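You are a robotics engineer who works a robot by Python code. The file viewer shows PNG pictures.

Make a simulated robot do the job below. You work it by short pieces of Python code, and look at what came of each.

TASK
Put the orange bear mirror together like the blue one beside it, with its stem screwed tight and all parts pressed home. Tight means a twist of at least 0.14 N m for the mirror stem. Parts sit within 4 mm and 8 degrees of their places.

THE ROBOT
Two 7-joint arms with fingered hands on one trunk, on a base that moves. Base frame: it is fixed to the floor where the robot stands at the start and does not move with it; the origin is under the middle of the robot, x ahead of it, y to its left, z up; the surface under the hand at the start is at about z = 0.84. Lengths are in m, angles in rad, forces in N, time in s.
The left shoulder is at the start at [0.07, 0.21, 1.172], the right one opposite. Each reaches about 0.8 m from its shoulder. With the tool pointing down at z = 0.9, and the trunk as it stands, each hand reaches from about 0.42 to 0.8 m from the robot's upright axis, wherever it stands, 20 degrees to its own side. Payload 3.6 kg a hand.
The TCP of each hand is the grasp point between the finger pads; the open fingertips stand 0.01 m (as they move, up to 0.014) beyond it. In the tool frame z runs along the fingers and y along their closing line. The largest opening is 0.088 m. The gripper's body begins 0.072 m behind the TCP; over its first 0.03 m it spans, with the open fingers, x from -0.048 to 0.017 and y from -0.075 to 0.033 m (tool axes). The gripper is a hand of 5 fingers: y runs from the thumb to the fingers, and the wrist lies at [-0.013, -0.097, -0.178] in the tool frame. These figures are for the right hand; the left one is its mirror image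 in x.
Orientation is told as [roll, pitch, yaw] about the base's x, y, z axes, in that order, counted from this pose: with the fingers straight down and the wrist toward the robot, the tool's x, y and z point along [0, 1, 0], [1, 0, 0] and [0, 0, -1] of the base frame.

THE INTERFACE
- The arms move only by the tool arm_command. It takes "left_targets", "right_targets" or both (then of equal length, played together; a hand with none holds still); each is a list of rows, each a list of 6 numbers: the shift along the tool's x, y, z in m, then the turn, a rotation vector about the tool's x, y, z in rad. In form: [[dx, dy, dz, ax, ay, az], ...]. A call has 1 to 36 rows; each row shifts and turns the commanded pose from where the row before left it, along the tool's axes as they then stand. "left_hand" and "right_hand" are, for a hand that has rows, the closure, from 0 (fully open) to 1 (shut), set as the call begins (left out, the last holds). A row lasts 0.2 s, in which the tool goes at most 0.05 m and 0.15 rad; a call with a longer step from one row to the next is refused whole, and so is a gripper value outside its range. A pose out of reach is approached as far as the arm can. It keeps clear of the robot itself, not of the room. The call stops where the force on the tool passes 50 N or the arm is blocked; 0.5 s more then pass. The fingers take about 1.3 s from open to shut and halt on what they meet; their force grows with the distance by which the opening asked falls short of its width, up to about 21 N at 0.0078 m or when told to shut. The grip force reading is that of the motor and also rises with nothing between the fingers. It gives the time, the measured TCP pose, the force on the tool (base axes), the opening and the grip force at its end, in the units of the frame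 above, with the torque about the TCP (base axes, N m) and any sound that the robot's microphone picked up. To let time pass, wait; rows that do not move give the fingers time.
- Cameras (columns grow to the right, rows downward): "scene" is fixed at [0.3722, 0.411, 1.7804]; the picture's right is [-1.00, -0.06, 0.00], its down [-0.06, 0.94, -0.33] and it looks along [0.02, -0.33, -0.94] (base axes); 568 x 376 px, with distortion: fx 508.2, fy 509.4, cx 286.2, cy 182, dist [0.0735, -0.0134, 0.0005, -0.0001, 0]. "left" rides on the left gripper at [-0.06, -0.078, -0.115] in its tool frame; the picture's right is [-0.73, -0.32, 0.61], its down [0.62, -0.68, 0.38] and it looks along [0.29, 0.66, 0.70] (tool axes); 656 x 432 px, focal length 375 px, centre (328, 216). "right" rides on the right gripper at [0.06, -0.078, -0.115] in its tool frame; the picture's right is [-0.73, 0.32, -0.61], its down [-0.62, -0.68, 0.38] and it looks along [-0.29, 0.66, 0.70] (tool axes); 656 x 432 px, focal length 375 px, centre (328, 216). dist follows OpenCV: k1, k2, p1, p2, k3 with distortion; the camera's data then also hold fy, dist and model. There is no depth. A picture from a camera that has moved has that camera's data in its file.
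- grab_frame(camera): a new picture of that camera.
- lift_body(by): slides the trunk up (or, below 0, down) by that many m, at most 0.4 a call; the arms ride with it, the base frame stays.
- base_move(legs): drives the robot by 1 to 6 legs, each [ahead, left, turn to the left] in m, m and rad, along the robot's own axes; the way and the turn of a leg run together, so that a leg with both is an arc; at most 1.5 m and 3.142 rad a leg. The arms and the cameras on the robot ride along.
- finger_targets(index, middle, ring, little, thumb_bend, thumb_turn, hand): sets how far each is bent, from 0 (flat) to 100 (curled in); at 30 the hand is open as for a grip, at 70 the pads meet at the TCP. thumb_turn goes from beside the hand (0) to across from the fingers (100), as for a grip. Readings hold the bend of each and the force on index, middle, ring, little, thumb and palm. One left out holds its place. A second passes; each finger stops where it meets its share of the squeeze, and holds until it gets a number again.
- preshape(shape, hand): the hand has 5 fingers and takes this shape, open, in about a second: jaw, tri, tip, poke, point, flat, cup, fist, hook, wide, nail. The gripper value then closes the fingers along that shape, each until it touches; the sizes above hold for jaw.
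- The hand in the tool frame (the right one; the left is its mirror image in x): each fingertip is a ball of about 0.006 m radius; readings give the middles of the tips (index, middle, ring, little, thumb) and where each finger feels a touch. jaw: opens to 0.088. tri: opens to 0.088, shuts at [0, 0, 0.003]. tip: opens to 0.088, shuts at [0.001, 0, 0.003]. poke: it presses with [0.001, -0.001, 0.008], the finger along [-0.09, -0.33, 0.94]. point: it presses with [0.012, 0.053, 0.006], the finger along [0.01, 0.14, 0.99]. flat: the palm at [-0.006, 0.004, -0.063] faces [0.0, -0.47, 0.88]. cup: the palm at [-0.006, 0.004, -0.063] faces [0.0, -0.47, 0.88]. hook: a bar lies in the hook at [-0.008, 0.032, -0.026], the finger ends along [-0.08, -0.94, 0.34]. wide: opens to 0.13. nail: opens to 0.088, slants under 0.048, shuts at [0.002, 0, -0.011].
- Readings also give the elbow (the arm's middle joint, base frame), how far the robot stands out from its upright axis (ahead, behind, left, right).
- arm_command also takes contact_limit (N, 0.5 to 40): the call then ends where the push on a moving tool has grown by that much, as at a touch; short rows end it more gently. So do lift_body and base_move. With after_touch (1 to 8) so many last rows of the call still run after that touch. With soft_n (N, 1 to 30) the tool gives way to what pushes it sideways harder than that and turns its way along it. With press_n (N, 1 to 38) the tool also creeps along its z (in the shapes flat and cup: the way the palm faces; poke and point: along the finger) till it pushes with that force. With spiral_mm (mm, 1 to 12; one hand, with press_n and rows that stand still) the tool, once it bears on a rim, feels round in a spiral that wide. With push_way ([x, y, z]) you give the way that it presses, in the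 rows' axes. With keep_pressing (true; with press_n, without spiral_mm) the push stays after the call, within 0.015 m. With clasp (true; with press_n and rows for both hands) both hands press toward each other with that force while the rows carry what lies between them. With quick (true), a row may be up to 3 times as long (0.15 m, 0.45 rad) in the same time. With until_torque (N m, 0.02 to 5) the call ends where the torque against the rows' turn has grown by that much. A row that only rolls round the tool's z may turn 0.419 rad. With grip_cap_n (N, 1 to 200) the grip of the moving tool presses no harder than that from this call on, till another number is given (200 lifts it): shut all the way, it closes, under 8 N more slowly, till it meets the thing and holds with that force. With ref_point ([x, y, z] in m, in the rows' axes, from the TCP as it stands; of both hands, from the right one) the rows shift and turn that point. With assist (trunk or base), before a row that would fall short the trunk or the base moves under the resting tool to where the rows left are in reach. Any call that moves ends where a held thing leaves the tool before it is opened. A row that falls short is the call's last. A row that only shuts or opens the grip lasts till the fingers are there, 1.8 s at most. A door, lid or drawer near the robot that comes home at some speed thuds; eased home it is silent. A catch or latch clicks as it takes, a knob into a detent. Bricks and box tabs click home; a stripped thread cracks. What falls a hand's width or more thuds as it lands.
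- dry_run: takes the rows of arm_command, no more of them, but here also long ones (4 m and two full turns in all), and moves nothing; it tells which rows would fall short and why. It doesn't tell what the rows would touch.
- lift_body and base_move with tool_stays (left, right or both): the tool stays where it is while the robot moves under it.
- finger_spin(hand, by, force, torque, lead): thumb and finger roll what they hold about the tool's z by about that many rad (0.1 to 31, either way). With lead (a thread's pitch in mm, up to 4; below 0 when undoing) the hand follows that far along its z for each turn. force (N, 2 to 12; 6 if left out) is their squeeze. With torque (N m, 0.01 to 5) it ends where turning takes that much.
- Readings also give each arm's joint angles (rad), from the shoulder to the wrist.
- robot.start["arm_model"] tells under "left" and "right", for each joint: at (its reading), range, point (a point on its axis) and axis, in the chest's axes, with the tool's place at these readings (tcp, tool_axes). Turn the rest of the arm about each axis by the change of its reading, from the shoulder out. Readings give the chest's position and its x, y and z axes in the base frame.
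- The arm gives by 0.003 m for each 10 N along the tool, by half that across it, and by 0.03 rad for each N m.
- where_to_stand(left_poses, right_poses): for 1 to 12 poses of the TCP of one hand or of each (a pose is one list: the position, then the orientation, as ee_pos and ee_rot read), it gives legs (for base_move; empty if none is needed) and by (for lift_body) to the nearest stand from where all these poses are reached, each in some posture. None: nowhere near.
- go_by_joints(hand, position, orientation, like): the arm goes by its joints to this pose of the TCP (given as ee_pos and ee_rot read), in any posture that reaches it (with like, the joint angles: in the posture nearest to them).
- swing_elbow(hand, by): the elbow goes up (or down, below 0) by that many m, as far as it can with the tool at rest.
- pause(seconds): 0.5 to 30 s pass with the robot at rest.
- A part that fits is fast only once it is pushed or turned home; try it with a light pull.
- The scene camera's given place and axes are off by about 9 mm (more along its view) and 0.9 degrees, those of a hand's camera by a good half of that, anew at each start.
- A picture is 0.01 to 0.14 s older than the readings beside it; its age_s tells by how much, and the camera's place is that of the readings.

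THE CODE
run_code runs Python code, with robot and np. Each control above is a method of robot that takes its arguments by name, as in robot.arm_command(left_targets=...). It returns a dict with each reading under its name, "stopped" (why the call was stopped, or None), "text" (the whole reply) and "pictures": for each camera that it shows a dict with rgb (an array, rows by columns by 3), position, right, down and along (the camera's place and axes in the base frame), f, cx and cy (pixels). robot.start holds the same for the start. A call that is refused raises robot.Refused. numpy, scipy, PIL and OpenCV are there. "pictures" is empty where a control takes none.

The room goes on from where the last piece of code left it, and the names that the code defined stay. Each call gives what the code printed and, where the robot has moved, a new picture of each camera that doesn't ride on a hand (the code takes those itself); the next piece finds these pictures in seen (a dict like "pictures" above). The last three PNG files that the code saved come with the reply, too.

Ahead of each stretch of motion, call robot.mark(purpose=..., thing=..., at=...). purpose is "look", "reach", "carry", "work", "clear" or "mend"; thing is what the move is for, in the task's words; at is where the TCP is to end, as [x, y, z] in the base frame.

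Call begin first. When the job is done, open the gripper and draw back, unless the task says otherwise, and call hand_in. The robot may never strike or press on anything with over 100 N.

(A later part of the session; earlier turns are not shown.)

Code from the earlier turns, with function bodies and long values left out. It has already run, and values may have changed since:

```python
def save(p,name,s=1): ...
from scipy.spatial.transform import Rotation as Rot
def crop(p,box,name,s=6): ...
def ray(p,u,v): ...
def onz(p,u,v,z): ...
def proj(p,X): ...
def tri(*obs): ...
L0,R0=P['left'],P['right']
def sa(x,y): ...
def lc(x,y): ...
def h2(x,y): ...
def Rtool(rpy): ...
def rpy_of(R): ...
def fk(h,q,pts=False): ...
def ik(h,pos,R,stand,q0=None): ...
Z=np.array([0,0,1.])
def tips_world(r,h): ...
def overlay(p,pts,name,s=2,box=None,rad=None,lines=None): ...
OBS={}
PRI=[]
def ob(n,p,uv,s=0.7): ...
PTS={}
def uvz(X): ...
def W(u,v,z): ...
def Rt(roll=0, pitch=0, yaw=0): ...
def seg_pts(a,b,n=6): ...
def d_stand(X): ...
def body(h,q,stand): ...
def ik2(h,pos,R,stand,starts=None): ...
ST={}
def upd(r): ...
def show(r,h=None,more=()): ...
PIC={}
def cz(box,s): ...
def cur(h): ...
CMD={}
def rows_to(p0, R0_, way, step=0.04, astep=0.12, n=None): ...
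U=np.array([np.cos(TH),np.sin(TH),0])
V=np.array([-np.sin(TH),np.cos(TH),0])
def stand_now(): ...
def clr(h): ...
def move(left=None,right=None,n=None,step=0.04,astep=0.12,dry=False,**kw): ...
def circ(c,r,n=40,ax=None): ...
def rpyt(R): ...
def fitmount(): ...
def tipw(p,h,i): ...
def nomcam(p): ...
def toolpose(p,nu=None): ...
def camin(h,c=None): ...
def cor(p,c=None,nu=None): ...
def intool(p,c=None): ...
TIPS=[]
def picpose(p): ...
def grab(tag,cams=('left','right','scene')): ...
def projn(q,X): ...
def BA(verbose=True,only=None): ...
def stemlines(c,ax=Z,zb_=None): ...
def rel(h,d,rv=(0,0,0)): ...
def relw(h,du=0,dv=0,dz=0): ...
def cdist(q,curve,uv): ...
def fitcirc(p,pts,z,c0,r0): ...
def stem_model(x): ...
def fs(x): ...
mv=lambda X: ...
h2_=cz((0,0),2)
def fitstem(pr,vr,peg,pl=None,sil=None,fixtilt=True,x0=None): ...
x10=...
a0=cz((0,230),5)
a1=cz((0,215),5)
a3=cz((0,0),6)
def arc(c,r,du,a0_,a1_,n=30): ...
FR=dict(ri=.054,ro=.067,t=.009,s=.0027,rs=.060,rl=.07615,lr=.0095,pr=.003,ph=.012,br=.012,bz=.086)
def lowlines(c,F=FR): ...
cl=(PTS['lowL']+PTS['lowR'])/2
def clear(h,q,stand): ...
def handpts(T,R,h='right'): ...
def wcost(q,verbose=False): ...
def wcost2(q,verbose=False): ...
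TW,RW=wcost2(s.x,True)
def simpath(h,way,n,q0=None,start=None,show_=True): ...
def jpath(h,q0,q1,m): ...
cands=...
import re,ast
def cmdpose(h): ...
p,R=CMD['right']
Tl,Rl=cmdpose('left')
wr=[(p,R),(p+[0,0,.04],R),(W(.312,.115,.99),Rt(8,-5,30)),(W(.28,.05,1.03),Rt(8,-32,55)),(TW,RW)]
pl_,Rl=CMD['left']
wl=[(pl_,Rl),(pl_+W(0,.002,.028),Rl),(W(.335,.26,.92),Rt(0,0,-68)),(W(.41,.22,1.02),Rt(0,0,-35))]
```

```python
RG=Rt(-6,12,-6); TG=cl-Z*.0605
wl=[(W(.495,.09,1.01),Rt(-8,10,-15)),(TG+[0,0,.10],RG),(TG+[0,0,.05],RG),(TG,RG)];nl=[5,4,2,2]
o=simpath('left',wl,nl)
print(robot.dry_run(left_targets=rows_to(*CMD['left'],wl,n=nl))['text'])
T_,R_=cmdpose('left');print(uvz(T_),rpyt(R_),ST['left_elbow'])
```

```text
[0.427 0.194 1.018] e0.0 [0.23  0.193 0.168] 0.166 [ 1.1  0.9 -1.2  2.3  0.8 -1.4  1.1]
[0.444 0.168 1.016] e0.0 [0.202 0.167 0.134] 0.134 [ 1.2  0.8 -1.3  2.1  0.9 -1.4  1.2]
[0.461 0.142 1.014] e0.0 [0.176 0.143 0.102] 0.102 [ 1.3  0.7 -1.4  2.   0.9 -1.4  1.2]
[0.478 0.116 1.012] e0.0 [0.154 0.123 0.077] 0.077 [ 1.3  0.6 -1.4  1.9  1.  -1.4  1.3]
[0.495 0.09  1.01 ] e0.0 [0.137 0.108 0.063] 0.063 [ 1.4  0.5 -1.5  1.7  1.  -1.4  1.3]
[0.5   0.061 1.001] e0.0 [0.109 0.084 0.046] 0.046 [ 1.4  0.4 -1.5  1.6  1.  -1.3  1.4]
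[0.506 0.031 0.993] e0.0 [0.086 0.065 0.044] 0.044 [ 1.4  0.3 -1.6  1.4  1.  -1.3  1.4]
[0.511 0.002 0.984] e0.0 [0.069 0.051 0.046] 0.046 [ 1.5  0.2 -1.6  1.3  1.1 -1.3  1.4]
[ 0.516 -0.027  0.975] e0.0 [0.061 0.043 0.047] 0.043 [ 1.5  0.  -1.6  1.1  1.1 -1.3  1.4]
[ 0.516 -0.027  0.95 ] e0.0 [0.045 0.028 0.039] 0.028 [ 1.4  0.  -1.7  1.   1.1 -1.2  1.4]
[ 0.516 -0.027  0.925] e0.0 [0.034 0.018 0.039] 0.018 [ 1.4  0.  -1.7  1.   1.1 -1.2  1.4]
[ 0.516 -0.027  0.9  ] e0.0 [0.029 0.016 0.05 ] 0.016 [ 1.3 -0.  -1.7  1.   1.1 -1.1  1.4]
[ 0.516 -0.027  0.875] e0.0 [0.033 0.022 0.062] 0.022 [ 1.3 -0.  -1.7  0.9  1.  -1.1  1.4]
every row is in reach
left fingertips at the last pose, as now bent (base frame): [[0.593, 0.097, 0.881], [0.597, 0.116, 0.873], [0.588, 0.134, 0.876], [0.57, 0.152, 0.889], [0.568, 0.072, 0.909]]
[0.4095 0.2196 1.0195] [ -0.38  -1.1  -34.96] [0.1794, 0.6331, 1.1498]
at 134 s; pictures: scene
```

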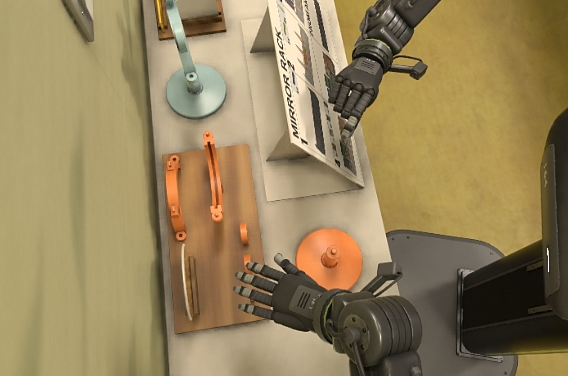

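```python
robot.mark(purpose='reach',thing='lower frame half',at=[float(v) for v in TG])
upd(robot.preshape(shape='tri',hand='left'));print(ST['left_fingertips'])
CMD['left']=toolpose(PIC['14l'])
wl=[(W(.495,.09,1.01),Rt(-10,10,-15)),(TG+W(0,.015,.105),Rt(-13,12,-8)),(TG+[0,0,.065],Rt(-13,12,-6))]
r=move(left=wl,n=[5,4,3],left_hand=0.55)
print(clr('left'),ST['left_fingertips'],uvz(np.array(ST['left_elbow'])))
grab('15');overlay(cor(PIC['15l']),[tipw(PIC['15l'],'left',i) for i in(0,1,4)],'left.png',2,None,.006,lowlines(cl));save(PIC['15r'],'right.png',2);save(PIC['15s'],'scene.png',3)
```

```text
[[-0.0071, 0.0511, 0.0018], [0.0085, 0.0512, 0.0037], [0.0214, -0.0063, -0.043], [0.0306, -0.0064, -0.0453], [-0.009, -0.0432, 0.0035]]
t 138.1 stopped: None
left uvz [ 0.5172 -0.0275  0.9427] rpy [-12.9  12.3  -6. ] F [-0.6, 0.2, -0.3] M [-0.02, 0.01, -0.01] gap 0.0394 grip 0.1 ff [0.1, 0.0, 0.0, 0.0, 0.0, 0.0] q [1.375, 0.103, -1.613, 1.148, 1.023, -1.14, 1.47]
  > left joints allow a turn about the tool's z of: [1.571, -0.698]
[0.045 0.027 0.041] [[-0.0069, 0.0264, 0.003], [0.0084, 0.0256, 0.0027], [0.0206, -0.0062, -0.0476], [0.031, -0.0068, -0.0519], [0.0002, -0.0263, 0.0024]] [0.3738 0.3091 1.1748]
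at 138 s; pictures: scene, left.png, right.png, scene.png
```

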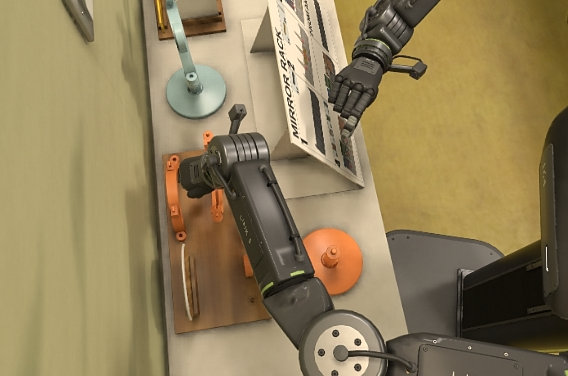

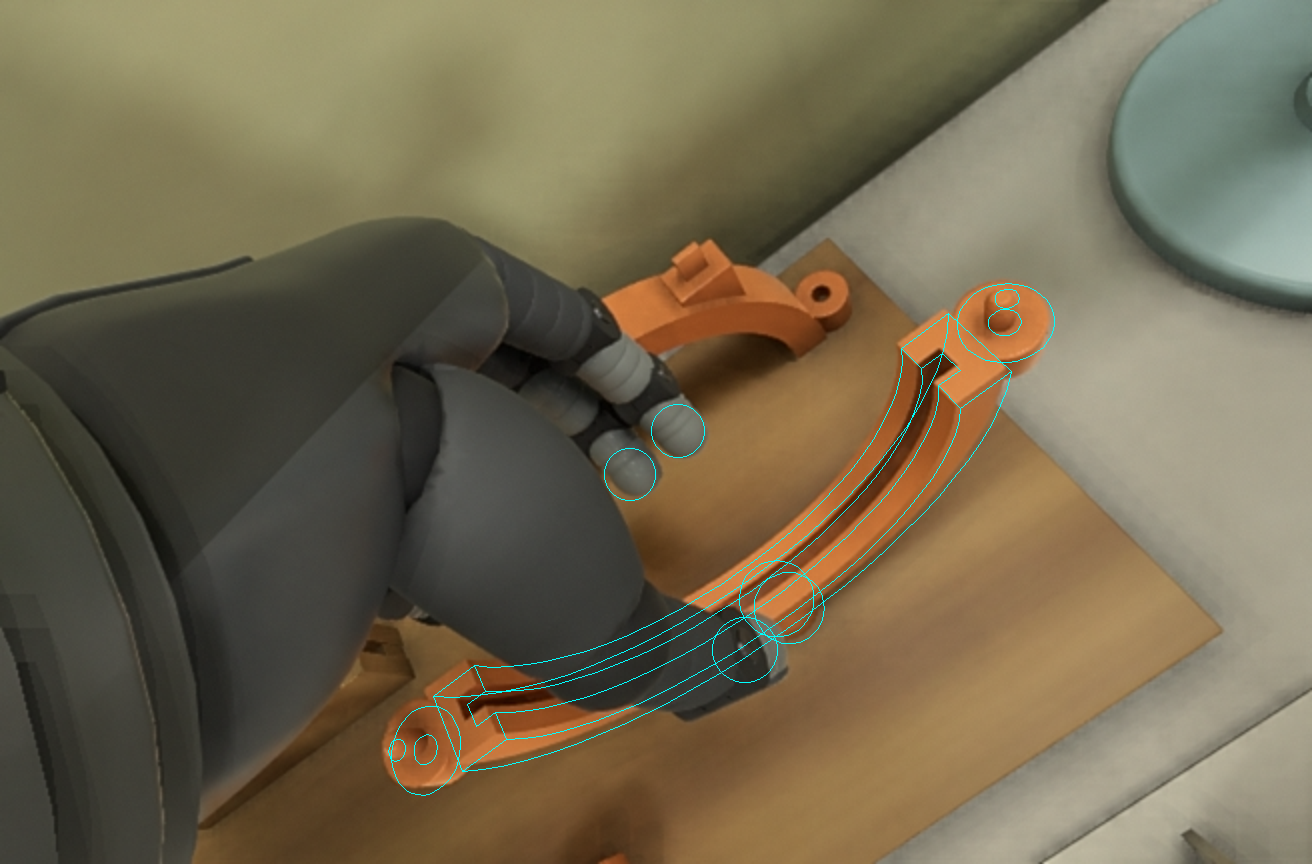

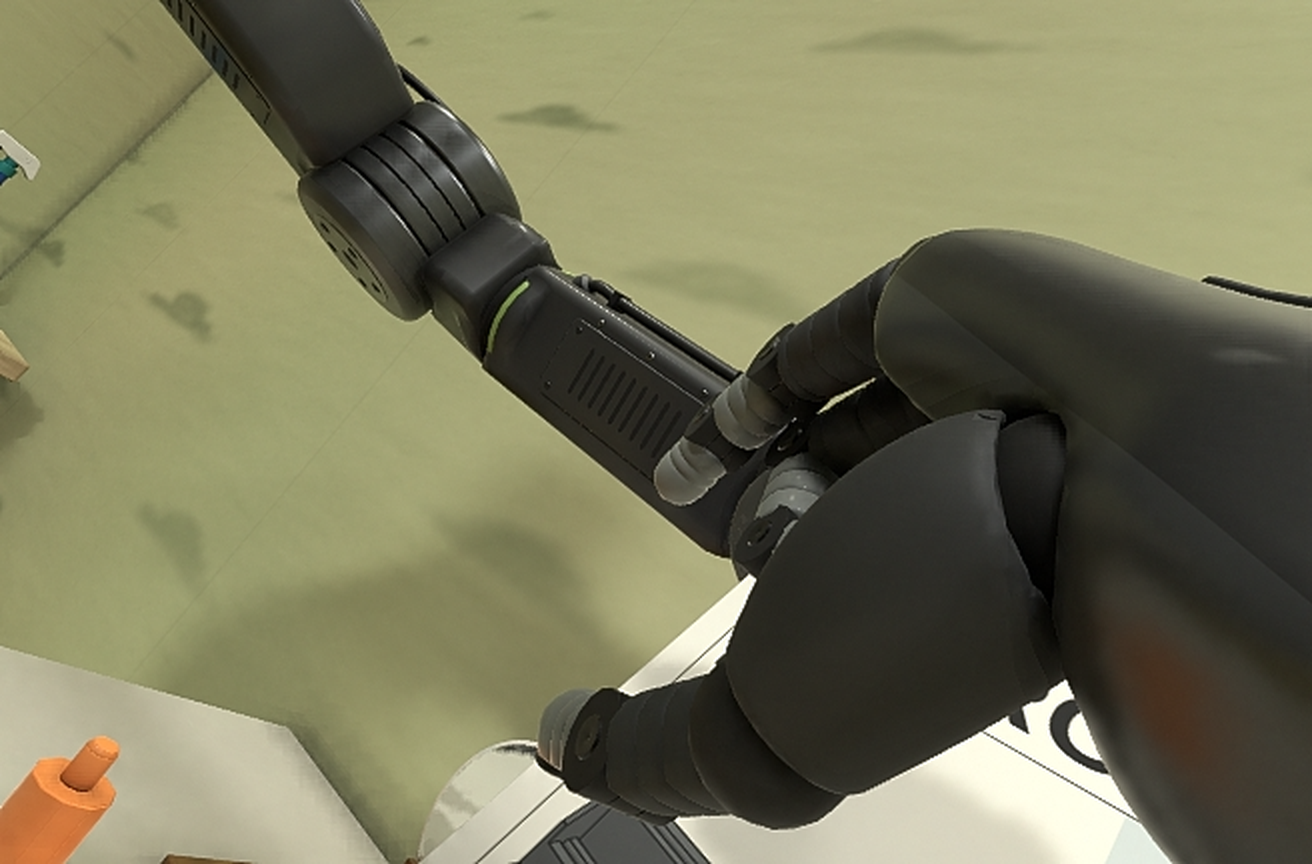

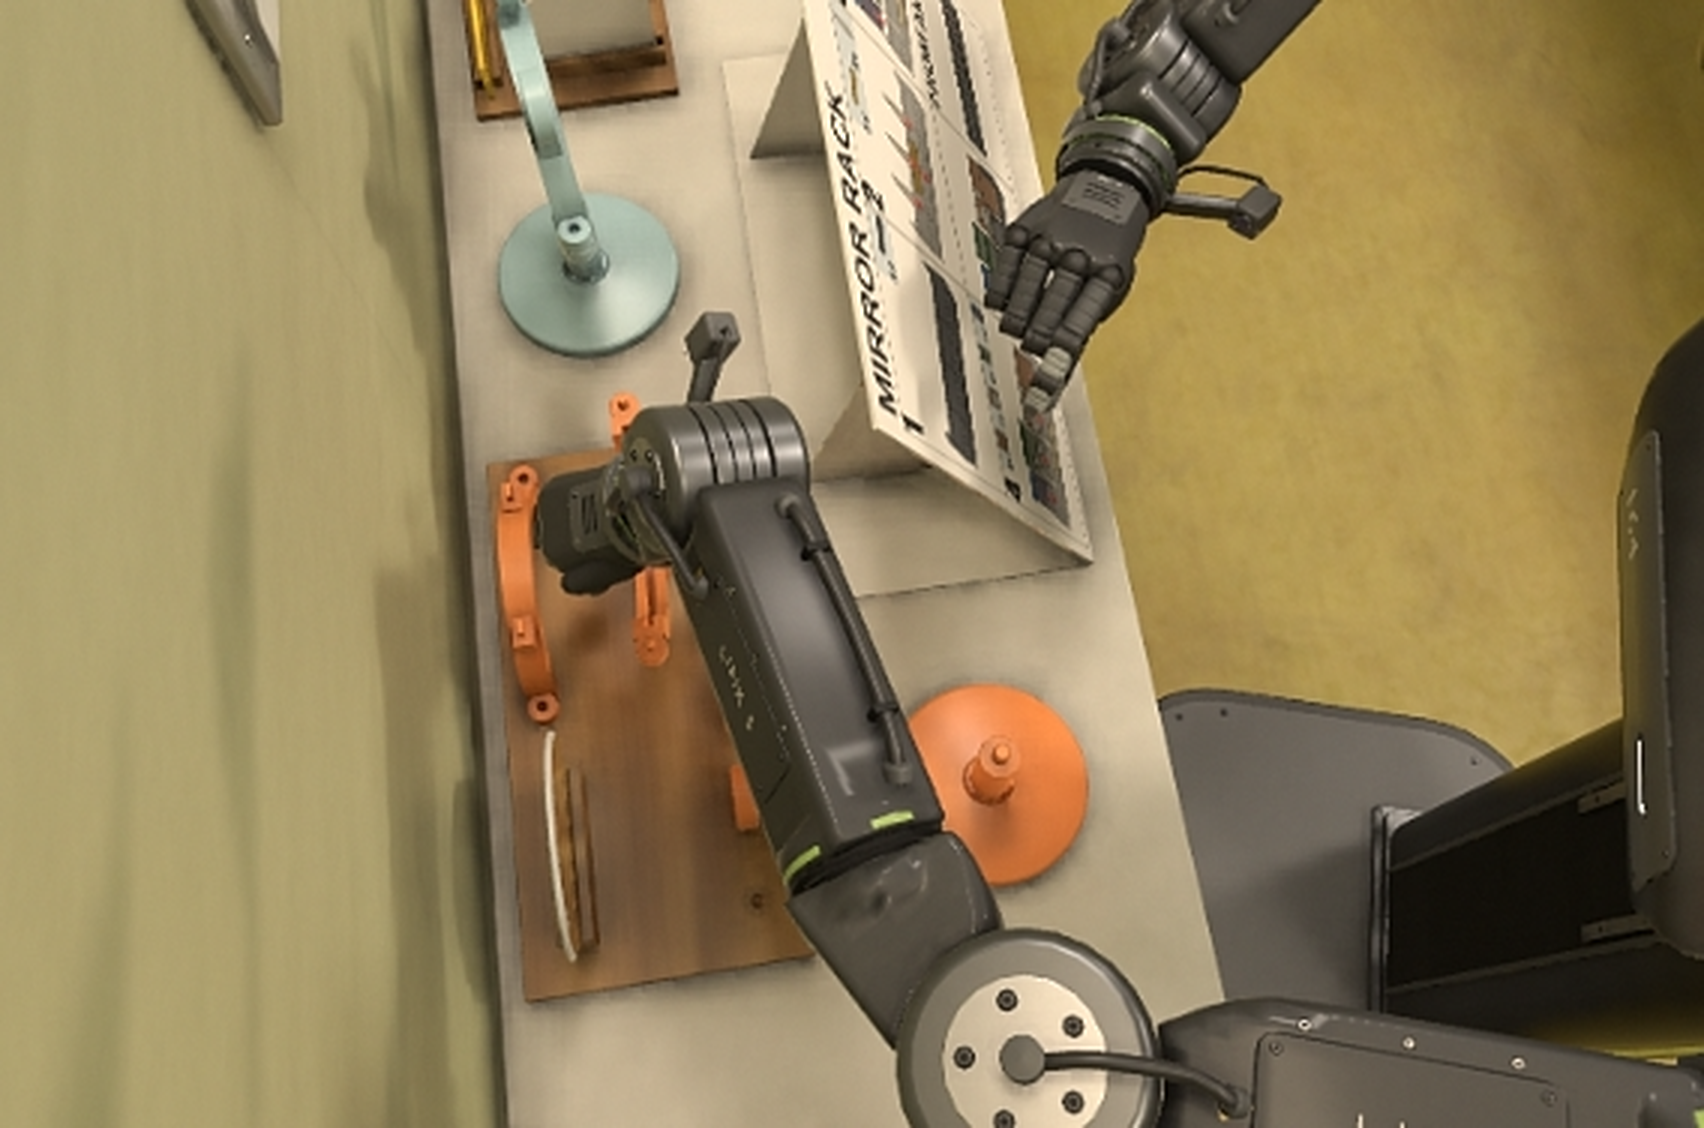

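```python
crop(PIC['15l'],(310,100,550,230),'a.png',6);crop(PIC['15l'],(170,300,350,420),'b.png',8);crop(PIC['14l'],(330,0,500,230),'c.png',6)
```

```text
at 138 s; pictures: a.png, b.png, c.png
```

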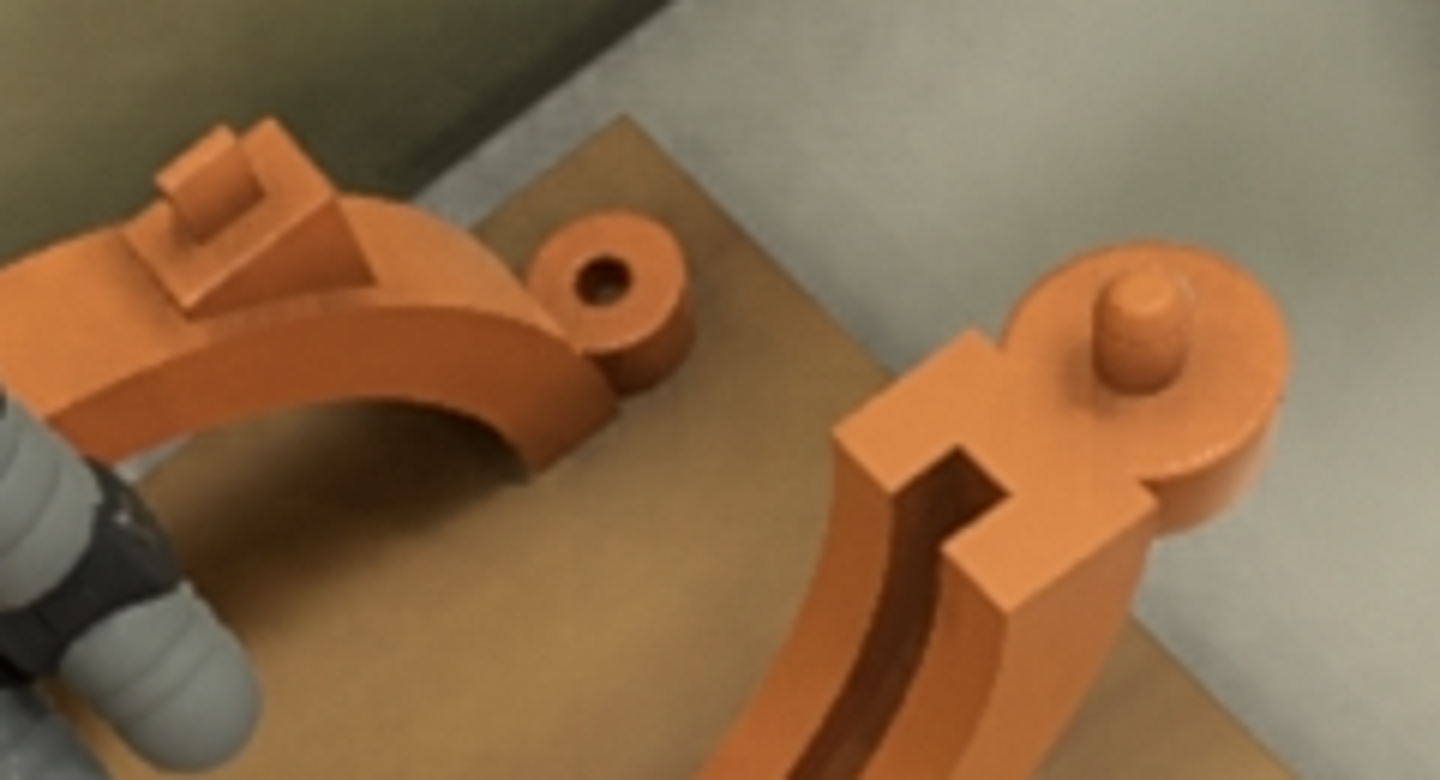

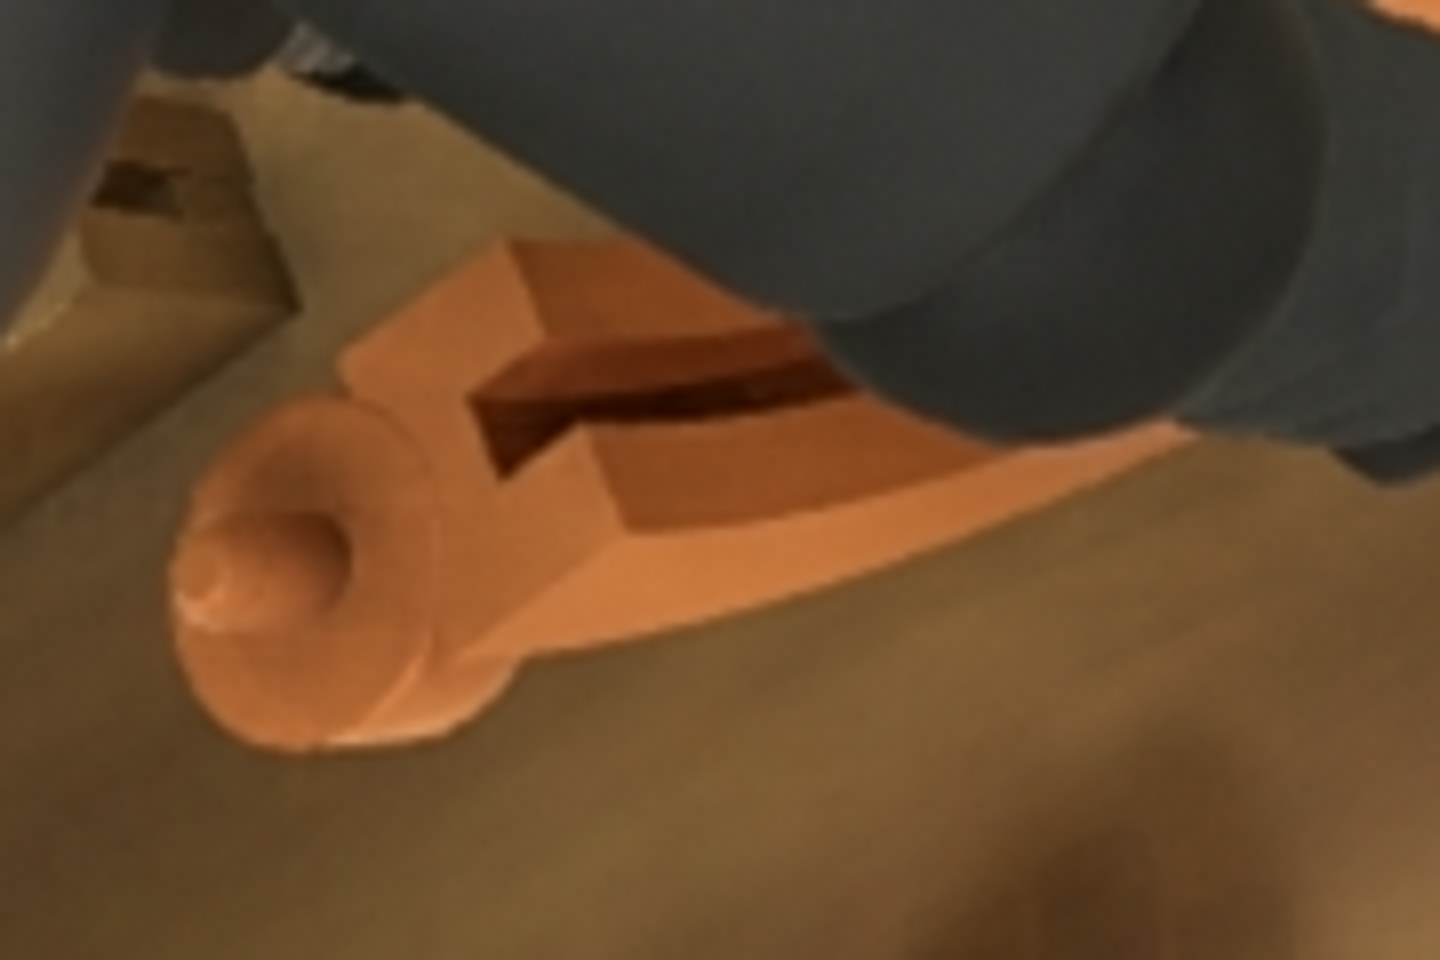

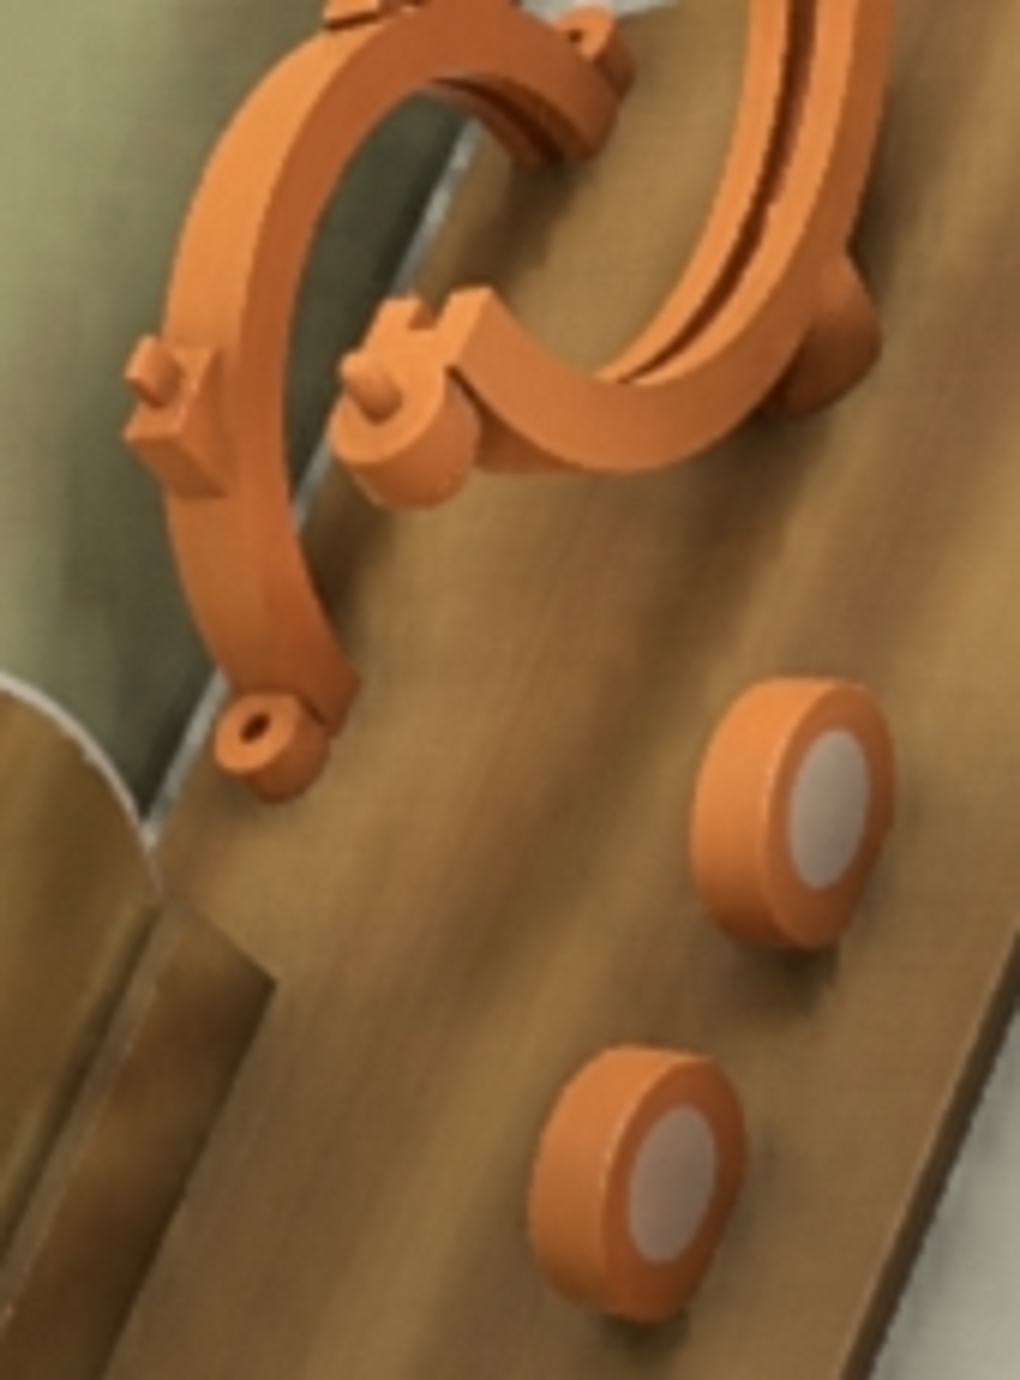

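```python
a=cz((310,100),6);p=PIC['15l']
for n,xy in dict(b1=(624,114),upR=(603,279),lowR=(1141,291),fRif=(834,432),fRof=(972,328),fRin=(1009,613),fRon=(1158,498),sRf=(893,494),sRfo=(959,445),sRno=(1010,495),sRn=(942,549)).items(): ob(n,p,a(*xy),.6)
TIPS.append((p,np.array(p['st']['left_fingertips'][0]),*a(185,695),1.5))
a=cz((170,300),8)
for n,xy in dict(lowL=(197,580),fLif=(504,239),fLof=(334,360),fLin=(632,533),sLf=(550,340),sLfo=(467,399),sLno=(503,482),sLn=(583,423),rackR=(301,307)).items(): ob(n,p,a(*xy),.6)
ob('b2',p,h2_(1222,631),.8);ob('upL',PIC['14l'],cz((330,0),6)(255,727),.6)
a=cz((330,0),6);p=PIC['14l']
for n,xy in dict(upR=(575,37),lowL=(354,366),fLin=(492,290),rackR=(276,983)).items(): ob(n,p,a(*xy),.7)
for n,xy in dict(b4=(607,515),b3=(866,634),b3b=(877,641),rackL=(677,494),st2=(1113,180)).items(): ob(n,p,h2_(*xy),1.)
for n,xy in dict(fRif=(543,806),fRin=(485,951),fRon=(581,970),fRof=(636,826),sRf=(527,856),sRfo=(566,865),sRno=(549,906),sRn=(505,899)).items(): ob(n,R0,a0(*xy),.7)
for n,xy in dict(fLif=(952,657),fLin=(924,754),fLof=(893,644)).items(): ob(n,PIC['1r'],a1(*xy),.7)
ob('fLin',PIC['3l'],a3(247,553),.7)
def lowpts(F):
    d={}
    for S_,sg in(('L',1),('R',-1)):
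        for e,su in(('n',-1),('f',1)):
            d['f'+S_+'i'+e]=[su*F['t'],sg*F['ri'],0];d['f'+S_+'o'+e]=[su*F['t'],sg*F['ro'],0]
            d['s'+S_+e]=[su*F['s'],sg*F['ri'],0];d['s'+S_+e+'o']=[su*F['s'],sg*F['rs'],0]
        d['low'+S_]=[0,sg*F['rl'],F['ph']]
    d['foot']=[0,0,-F['bz']]
    return {k:np.array(v,float) for k,v in d.items()}
RT_=np.array([U,V,Z]).T
KEYS=['ri','ro','rs','t','s','rl','ph']
LN=[n for n in lowpts(FR) if n in OBS]
def lowmodel(x):
    F=dict(FR);F.update(zip(KEYS,x[6:]));d=lowpts(F);Rm=RT_@Rot.from_rotvec(x[3:6]).as_matrix()
    return np.concatenate([x[:3]+Rm@d[n] for n in LN])
xl=np.r_[cl,0,0,0,[FR[k] for k in KEYS]]
for n,X in zip(LN,lowmodel(xl).reshape(-1,3)): PTS[n]=X
J=np.array([(lowmodel(xl+1e-6*e)-lowmodel(xl))/1e-6 for e in np.eye(len(xl))]).T;m0=lowmodel(xl)
Ji=np.linalg.pinv(J)
def lowprior(X):
    d=np.concatenate([X[n] for n in LN])-m0;c=Ji@d
    return np.r_[(d-J@c)/0.0001,c[3:5]/0.01]
PRI.append(lowprior)
BA(only=['lowL','lowR','upL','upR','b1','b3','fLif','fRin','stemtop'])
xl2=xl+Ji@(np.concatenate([PTS[n] for n in LN])-m0);print(uvz(xl2[:3]),np.degrees(xl2[3:6]).round(2),dict(zip(KEYS,xl2[6:].round(4))))
FR.update(zip(KEYS,xl2[6:]));cl=xl2[:3].copy();FR['bz']=cl[2]-PTS['b1'][2];print(FR['bz'])
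T,R=toolpose(PIC['15l']);print(uvz(T),rpyt(R))
```

```text
cost 60.3
scene [ 2.8 -6.2  4.5] [ 0.65  0.7  -1.14] sd [3.3 3.5 2.1]
left [-4.4  7.1 -4.8] [-0.15 -0.23  0.07] sd [0.5 0.6 0.9]
right [-0.3  2.  11.6] [0.47 0.37 0.36] sd [0.6 0.6 1. ]
upL [0.5926 0.0536 0.8618] sd [1.  0.7 1.3] 0s(0.1,0.1) 0l(0.4,0.3) 1r(-0.0,-0.1) 2r(0.2,-0.5) 14l(0.0,-0.1)
b3 [0.4492 0.2232 0.8488] sd [0.6 0.5 1. ] 0s(0.1,-0.0) 0l(0.3,-0.5) 2r(0.2,0.0) 2l(-0.0,-0.7) 3r(-0.6,-0.4) 14l(1.0,1.2)
b1 [ 0.616  -0.1176  0.8487] sd [1.  0.8 0.9] 0s(-0.1,-0.0) 0r(-0.0,0.2) 1r(0.4,-0.0) 15l(-0.1,0.1)
upR [ 0.5912 -0.0989  0.8618] sd [1.  0.8 1.3] 0s(0.3,0.0) 0r(0.3,0.4) 1r(0.1,-0.2) 15l(0.1,0.1) 14l(-0.8,0.3)
lowR [ 0.5165 -0.1034  0.9457] sd [0.8 0.7 0.9] 0s(0.1,0.2) 0r(1.2,0.3) 2l(0.2,0.2) 3l(0.1,-0.1) 10l(-0.2,0.2) 15l(0.6,-0.0)
lowL [0.5176 0.0491 0.9457] sd [0.6 0.5 0.8] 0s(-0.2,-0.2) 1r(0.3,-0.6) 3l(-0.4,0.5) 10l(-0.7,-0.0) 15l(0.4,-0.8) 14l(0.4,-0.2)
stemtop [0.4793 0.1881 0.9067] sd [0.7 0.6 1.2] 2r(-0.2,-0.3) 0l(-0.5,0.3) 3r(1.9,-1.2)
fRin [ 0.5077 -0.0852  0.9369] sd [0.8 0.6 0.9] 15l(-0.4,-0.2) 0r(-0.4,-0.2)
fLif [0.5264 0.0309 0.9369] sd [0.7 0.5 0.8] 15l(0.1,0.1) 1r(0.1,0.0)
tips 0l(0.0,0.7) 0l(0.2,0.3) 0r(-0.5,-0.9) 0r(0.5,-1.1) 0r(0.6,1.0) 0l(-3.9,-4.4) 2r(0.4,0.3) 3r(-0.8,2.3) 15l(-1.9,-0.3)
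nu 3l[0.2, 0.1, 0.1, -0.1, -0.0, -0.0] 6l[-0.5, -0.9, 0.8, -0.0, -0.0, -0.1] 10r[-0.2, 0.3, -0.5, 0.0, 0.0, 0.0] 10l[0.2, 0.4, 0.1, -0.0, -0.0, 0.1] 9l[0.0, 0.0, 0.0, -0.0, -0.0, 0.0] 6r[-0.2, -0.4, -0.0, -0.0, 0.0, 0.0]
[ 0.5171 -0.0272  0.9369] [ 0.01 -0.16 -0.42] {'ri': np.float64(0.0581), 'ro': np.float64(0.0702), 'rs': np.float64(0.0637), 't': np.float64(0.0089), 's': np.float64(0.0026), 'rl': np.float64(0.0763), 'ph': np.float64(0.0088)}
0.08819384048047574
[ 0.5171 -0.027   0.9418] [-13.05  12.3   -6.02]
at 138 s; pictures: none, as the robot has not moved
```

```python
RG=Rt(-7,10,-5); band=cl-Z*(FR['ri']+FR['ro'])/2
TG=band+Z*.0005-RG@np.array([0,-.001,.003]); print(uvz(TG))
CMD['left']=toolpose(PIC['15l'])
r=move(left=[(TG+[0,0,.025],Rt(-11,12,-6)),(TG+[0,0,.006],Rt(-7.5,10.5,-5)),(TG,RG)],n=[3,2,2],left_hand=0.58,contact_limit=5)
print(clr('left'),ST['left_fingertips'])
grab('16',('left','scene'));overlay(cor(PIC['16l']),[tipw(PIC['16l'],'left',i) for i in(0,1,4)],'left.png',2,None,.006,lowlines(cl))
T,R=toolpose(PIC['16l']);print(uvz(T),rpyt(R),R.T@(band-T))
```

```text
[ 0.5186 -0.0269  0.876 ]
t 142.1 stopped: None
left uvz [ 0.5182 -0.0261  0.8761] rpy [-7.  10.1 -4.9] F [0.9, 0.4, 0.5] M [0.02, 0.01, 0.0] gap 0.0369 grip 0.0 ff [0.0, 0.0, 0.0, 0.0, 0.0, 0.0] q [1.293, -0.007, -1.71, 0.965, 0.948, -1.08, 1.457]
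  > left joints allow a turn about the tool's z of: [1.396, -0.524]
[0.029 0.016 0.058] [[-0.0065, 0.0238, 0.0028], [0.0088, 0.0254, 0.0021], [0.0223, -0.0054, -0.0458], [0.0301, -0.0065, -0.0523], [-0.0002, -0.0245, 0.0028]]
[ 0.5189 -0.0256  0.8766] [-7.18 10.12 -5.04] [-0.00117332 -0.00093636  0.00425932]
at 142 s; pictures: scene, left.png
```

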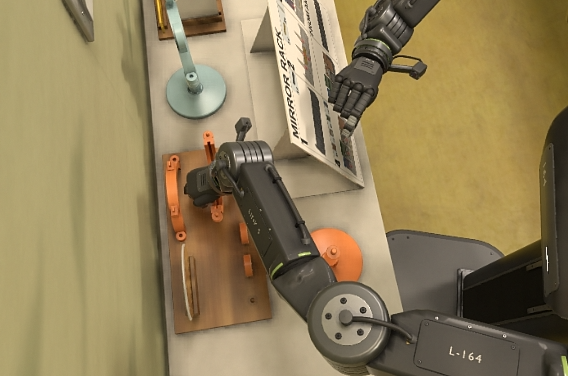

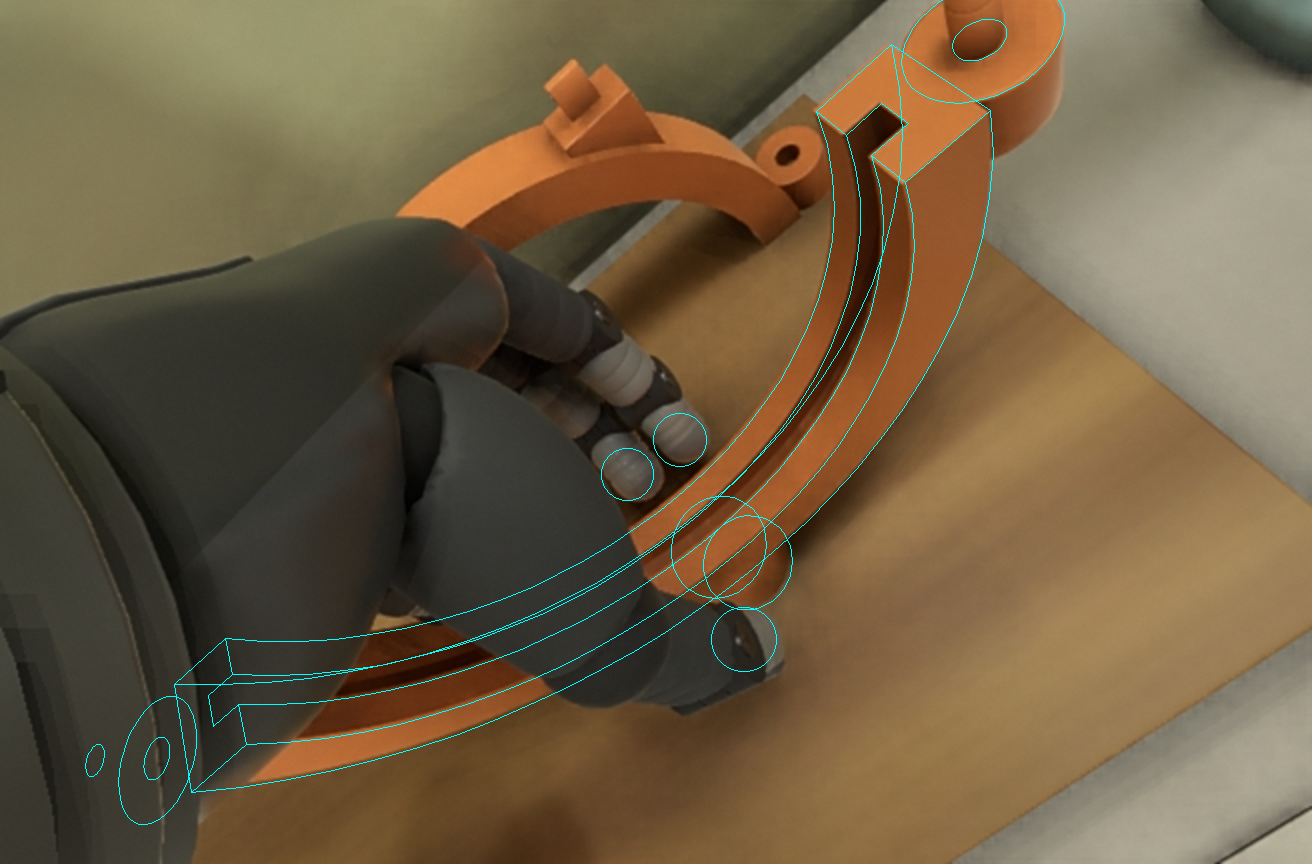

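```python
r=move(left=[rel('left',[0,0,.0008]),rel('left',[0,0,.0008])],n=[1,4],left_hand=1.0,grip_cap_n=18)
print(ST['left_fingertips'])
grab('17',('left',));overlay(cor(PIC['17l']),[],'left.png',2,None,.006,lowlines(cl))
```

```text
t 144.5 stopped: None
left uvz [ 0.5185 -0.0251  0.8752] rpy [-7.  10.  -4.9] F [1.5, -0.4, -0.9] M [0.0, -0.06, -0.02] gap 0.0128 grip 17.9 ff [8.8, 8.4, 0.0, 0.0, 15.9, 0.0] q [1.292, -0.009, -1.712, 0.963, 0.946, -1.079, 1.457]
  > left_mean force: [1.26, -0.01, 0.36]
  > left_touch: [[-0.008, 0.009, 0.0023], [0.0072, 0.0096, 0.0038], -, -, [-0.0002, -0.0096, 0.003]]
  > right_mean force: [0.07, -0.05, 0.0]
  > left joints allow a turn about the tool's z of: [1.396, -0.524]
[[-0.0082, 0.012, 0.0029], [0.0066, 0.0118, 0.0029], [0.0212, -0.0059, -0.0532], [0.0298, -0.0056, -0.0583], [0.0, -0.013, 0.0019]]
at 145 s; pictures: scene, left.png
```

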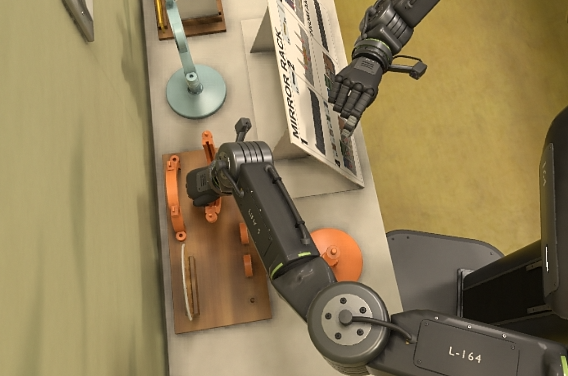

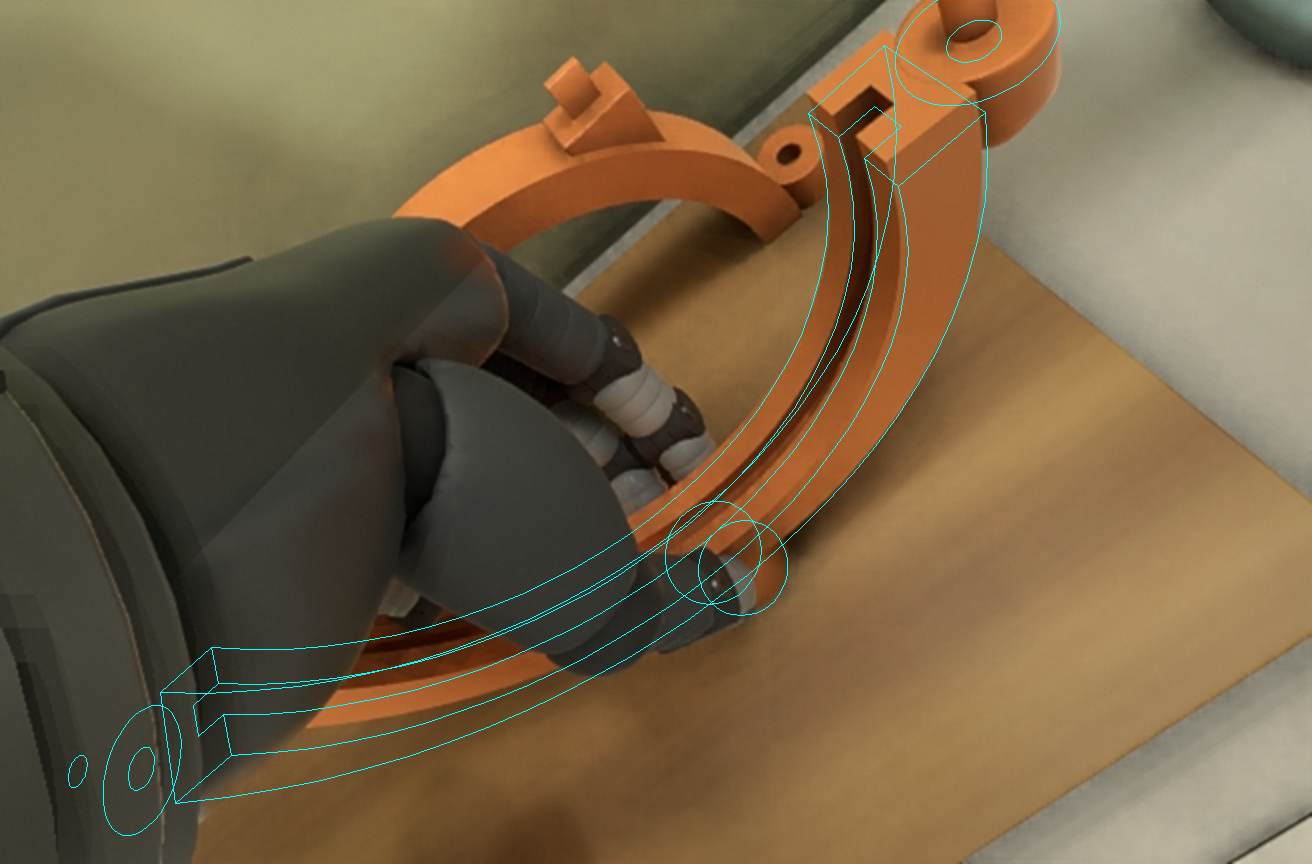

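```python
grab('17',('right','scene'))
Xp,res=tri((cor(PIC['14r']),*h2_(105,749)),(cor(PIC['14s']),333.3,250.3));print('peg',uvz(Xp),res)
PEG=np.r_[x10[:2],0.9342]
robot.mark(purpose='carry',thing='lower frame half',at=[float(v) for v in PEG+[0,0,.014]])
p,R=CMD['left']
r=move(left=[(p+W(.0006,0,.018),R)],n=[3],contact_limit=6)
if not r['stopped']:
    RH=Rt(-7,7,-2)
    wl=[(p+W(0,.003,.065),Rt(-11,11,-5)),(W(.505,.08,.975),Rt(-9,9,-5)),(W(.44,.14,.988),RH),(PEG+W(.02,0,.05),RH),(PEG+W(0.001,0,.041),RH)];nl=[3,4,3,3,2]
    o=simpath('left',wl,nl)
    r=move(left=wl,n=nl)
    grab('18');save(PIC['18l'],'left.png',2);save(PIC['18r'],'right.png',2)
```

```text
peg [0.33   0.1402 0.9347] [array([1.4, 0.7]), array([0.5, 0.2])]
t 145.8 stopped: None
left uvz [ 0.5198 -0.0274  0.8936] rpy [-7.  10.1 -4.9] F [0.7, 0.3, -0.1] M [-0.01, 0.05, 0.02] gap 0.0127 grip 18.1 ff [8.6, 8.3, 0.0, 0.0, 16.8, 0.0] q [1.318, 0.0, -1.691, 0.988, 0.96, -1.112, 1.45]
  > left_touch: [[-0.008, 0.0088, 0.0033], [0.009, 0.0082, 0.0025], -, -, [0.0002, -0.0099, 0.0021]]
  > left joints allow a turn about the tool's z of: [1.396, -0.524]
[ 0.519 -0.026  0.909] e0.0 [0.03  0.013 0.045] 0.013 [ 1.3  0.  -1.7  1.   1.  -1.1  1.5]
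[ 0.519 -0.025  0.924] e0.0 [0.034 0.016 0.04 ] 0.016 [ 1.4  0.1 -1.7  1.1  1.  -1.1  1.5]
[ 0.518 -0.024  0.94 ] e0.0 [0.041 0.023 0.04 ] 0.023 [ 1.4  0.1 -1.7  1.1  1.  -1.1  1.5]
[0.515 0.002 0.949] e0.0 [0.049 0.031 0.036] 0.031 [ 1.4  0.2 -1.7  1.3  1.  -1.2  1.5]
[0.512 0.028 0.958] e0.0 [0.064 0.046 0.033] 0.033 [ 1.5  0.3 -1.7  1.4  1.  -1.2  1.6]
[0.508 0.054 0.966] e0.0 [0.083 0.065 0.032] 0.032 [ 1.5  0.4 -1.7  1.5  1.  -1.2  1.6]
[0.505 0.08  0.975] e0.0 [0.104 0.086 0.041] 0.041 [ 1.5  0.4 -1.8  1.6  1.  -1.2  1.6]
[0.483 0.1   0.979] e0.0 [0.114 0.094 0.043] 0.043 [ 1.6  0.5 -1.8  1.8  1.  -1.2  1.7]
[0.462 0.12  0.984] e0.0 [0.128 0.105 0.054] 0.054 [ 1.6  0.6 -1.8  1.9  1.  -1.3  1.8]
[0.44  0.14  0.988] e0.0 [0.146 0.12  0.072] 0.072 [ 1.7  0.6 -1.9  2.   1.  -1.3  1.9]
[0.41  0.14  0.987] e0.0 [0.151 0.121 0.08 ] 0.08 [ 1.7  0.6 -1.9  2.1  1.  -1.3  2. ]
[0.38  0.139 0.986] e0.0 [0.161 0.128 0.093] 0.093 [ 1.7  0.5 -2.   2.2  1.  -1.4  2.1]
[0.35  0.139 0.984] e0.0 [0.174 0.138 0.11 ] 0.11 [ 1.8  0.5 -2.   2.3  1.  -1.4  2.3]
[0.34  0.139 0.98 ] e0.0 [0.178 0.14  0.115] 0.115 [ 1.8  0.4 -2.1  2.3  1.  -1.4  2.3]
[0.33  0.139 0.975] e0.0 [0.181 0.143 0.119] 0.116 [ 1.8  0.4 -2.1  2.3  0.9 -1.3  2.4]
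t 149.4 stopped: None
left uvz [0.3295 0.1411 0.9738] rpy [-7.   6.8 -1.9] F [0.5, 0.7, -0.5] M [0.02, 0.01, 0.02] gap 0.0123 grip 18.7 ff [8.4, 8.2, 0.0, 0.0, 16.7, 0.0] q [1.929, 0.319, -2.208, 2.344, 0.955, -1.264, 2.496]
  > left_touch: [[-0.0085, 0.0076, 0.0025], [0.0085, 0.0078, 0.0029], -, -, [-0.0001, -0.0102, 0.0018]]
  > left joints allow a turn about the tool's z of: [6.283, -1.745]
at 149 s; pictures: scene, left.png, right.png
```

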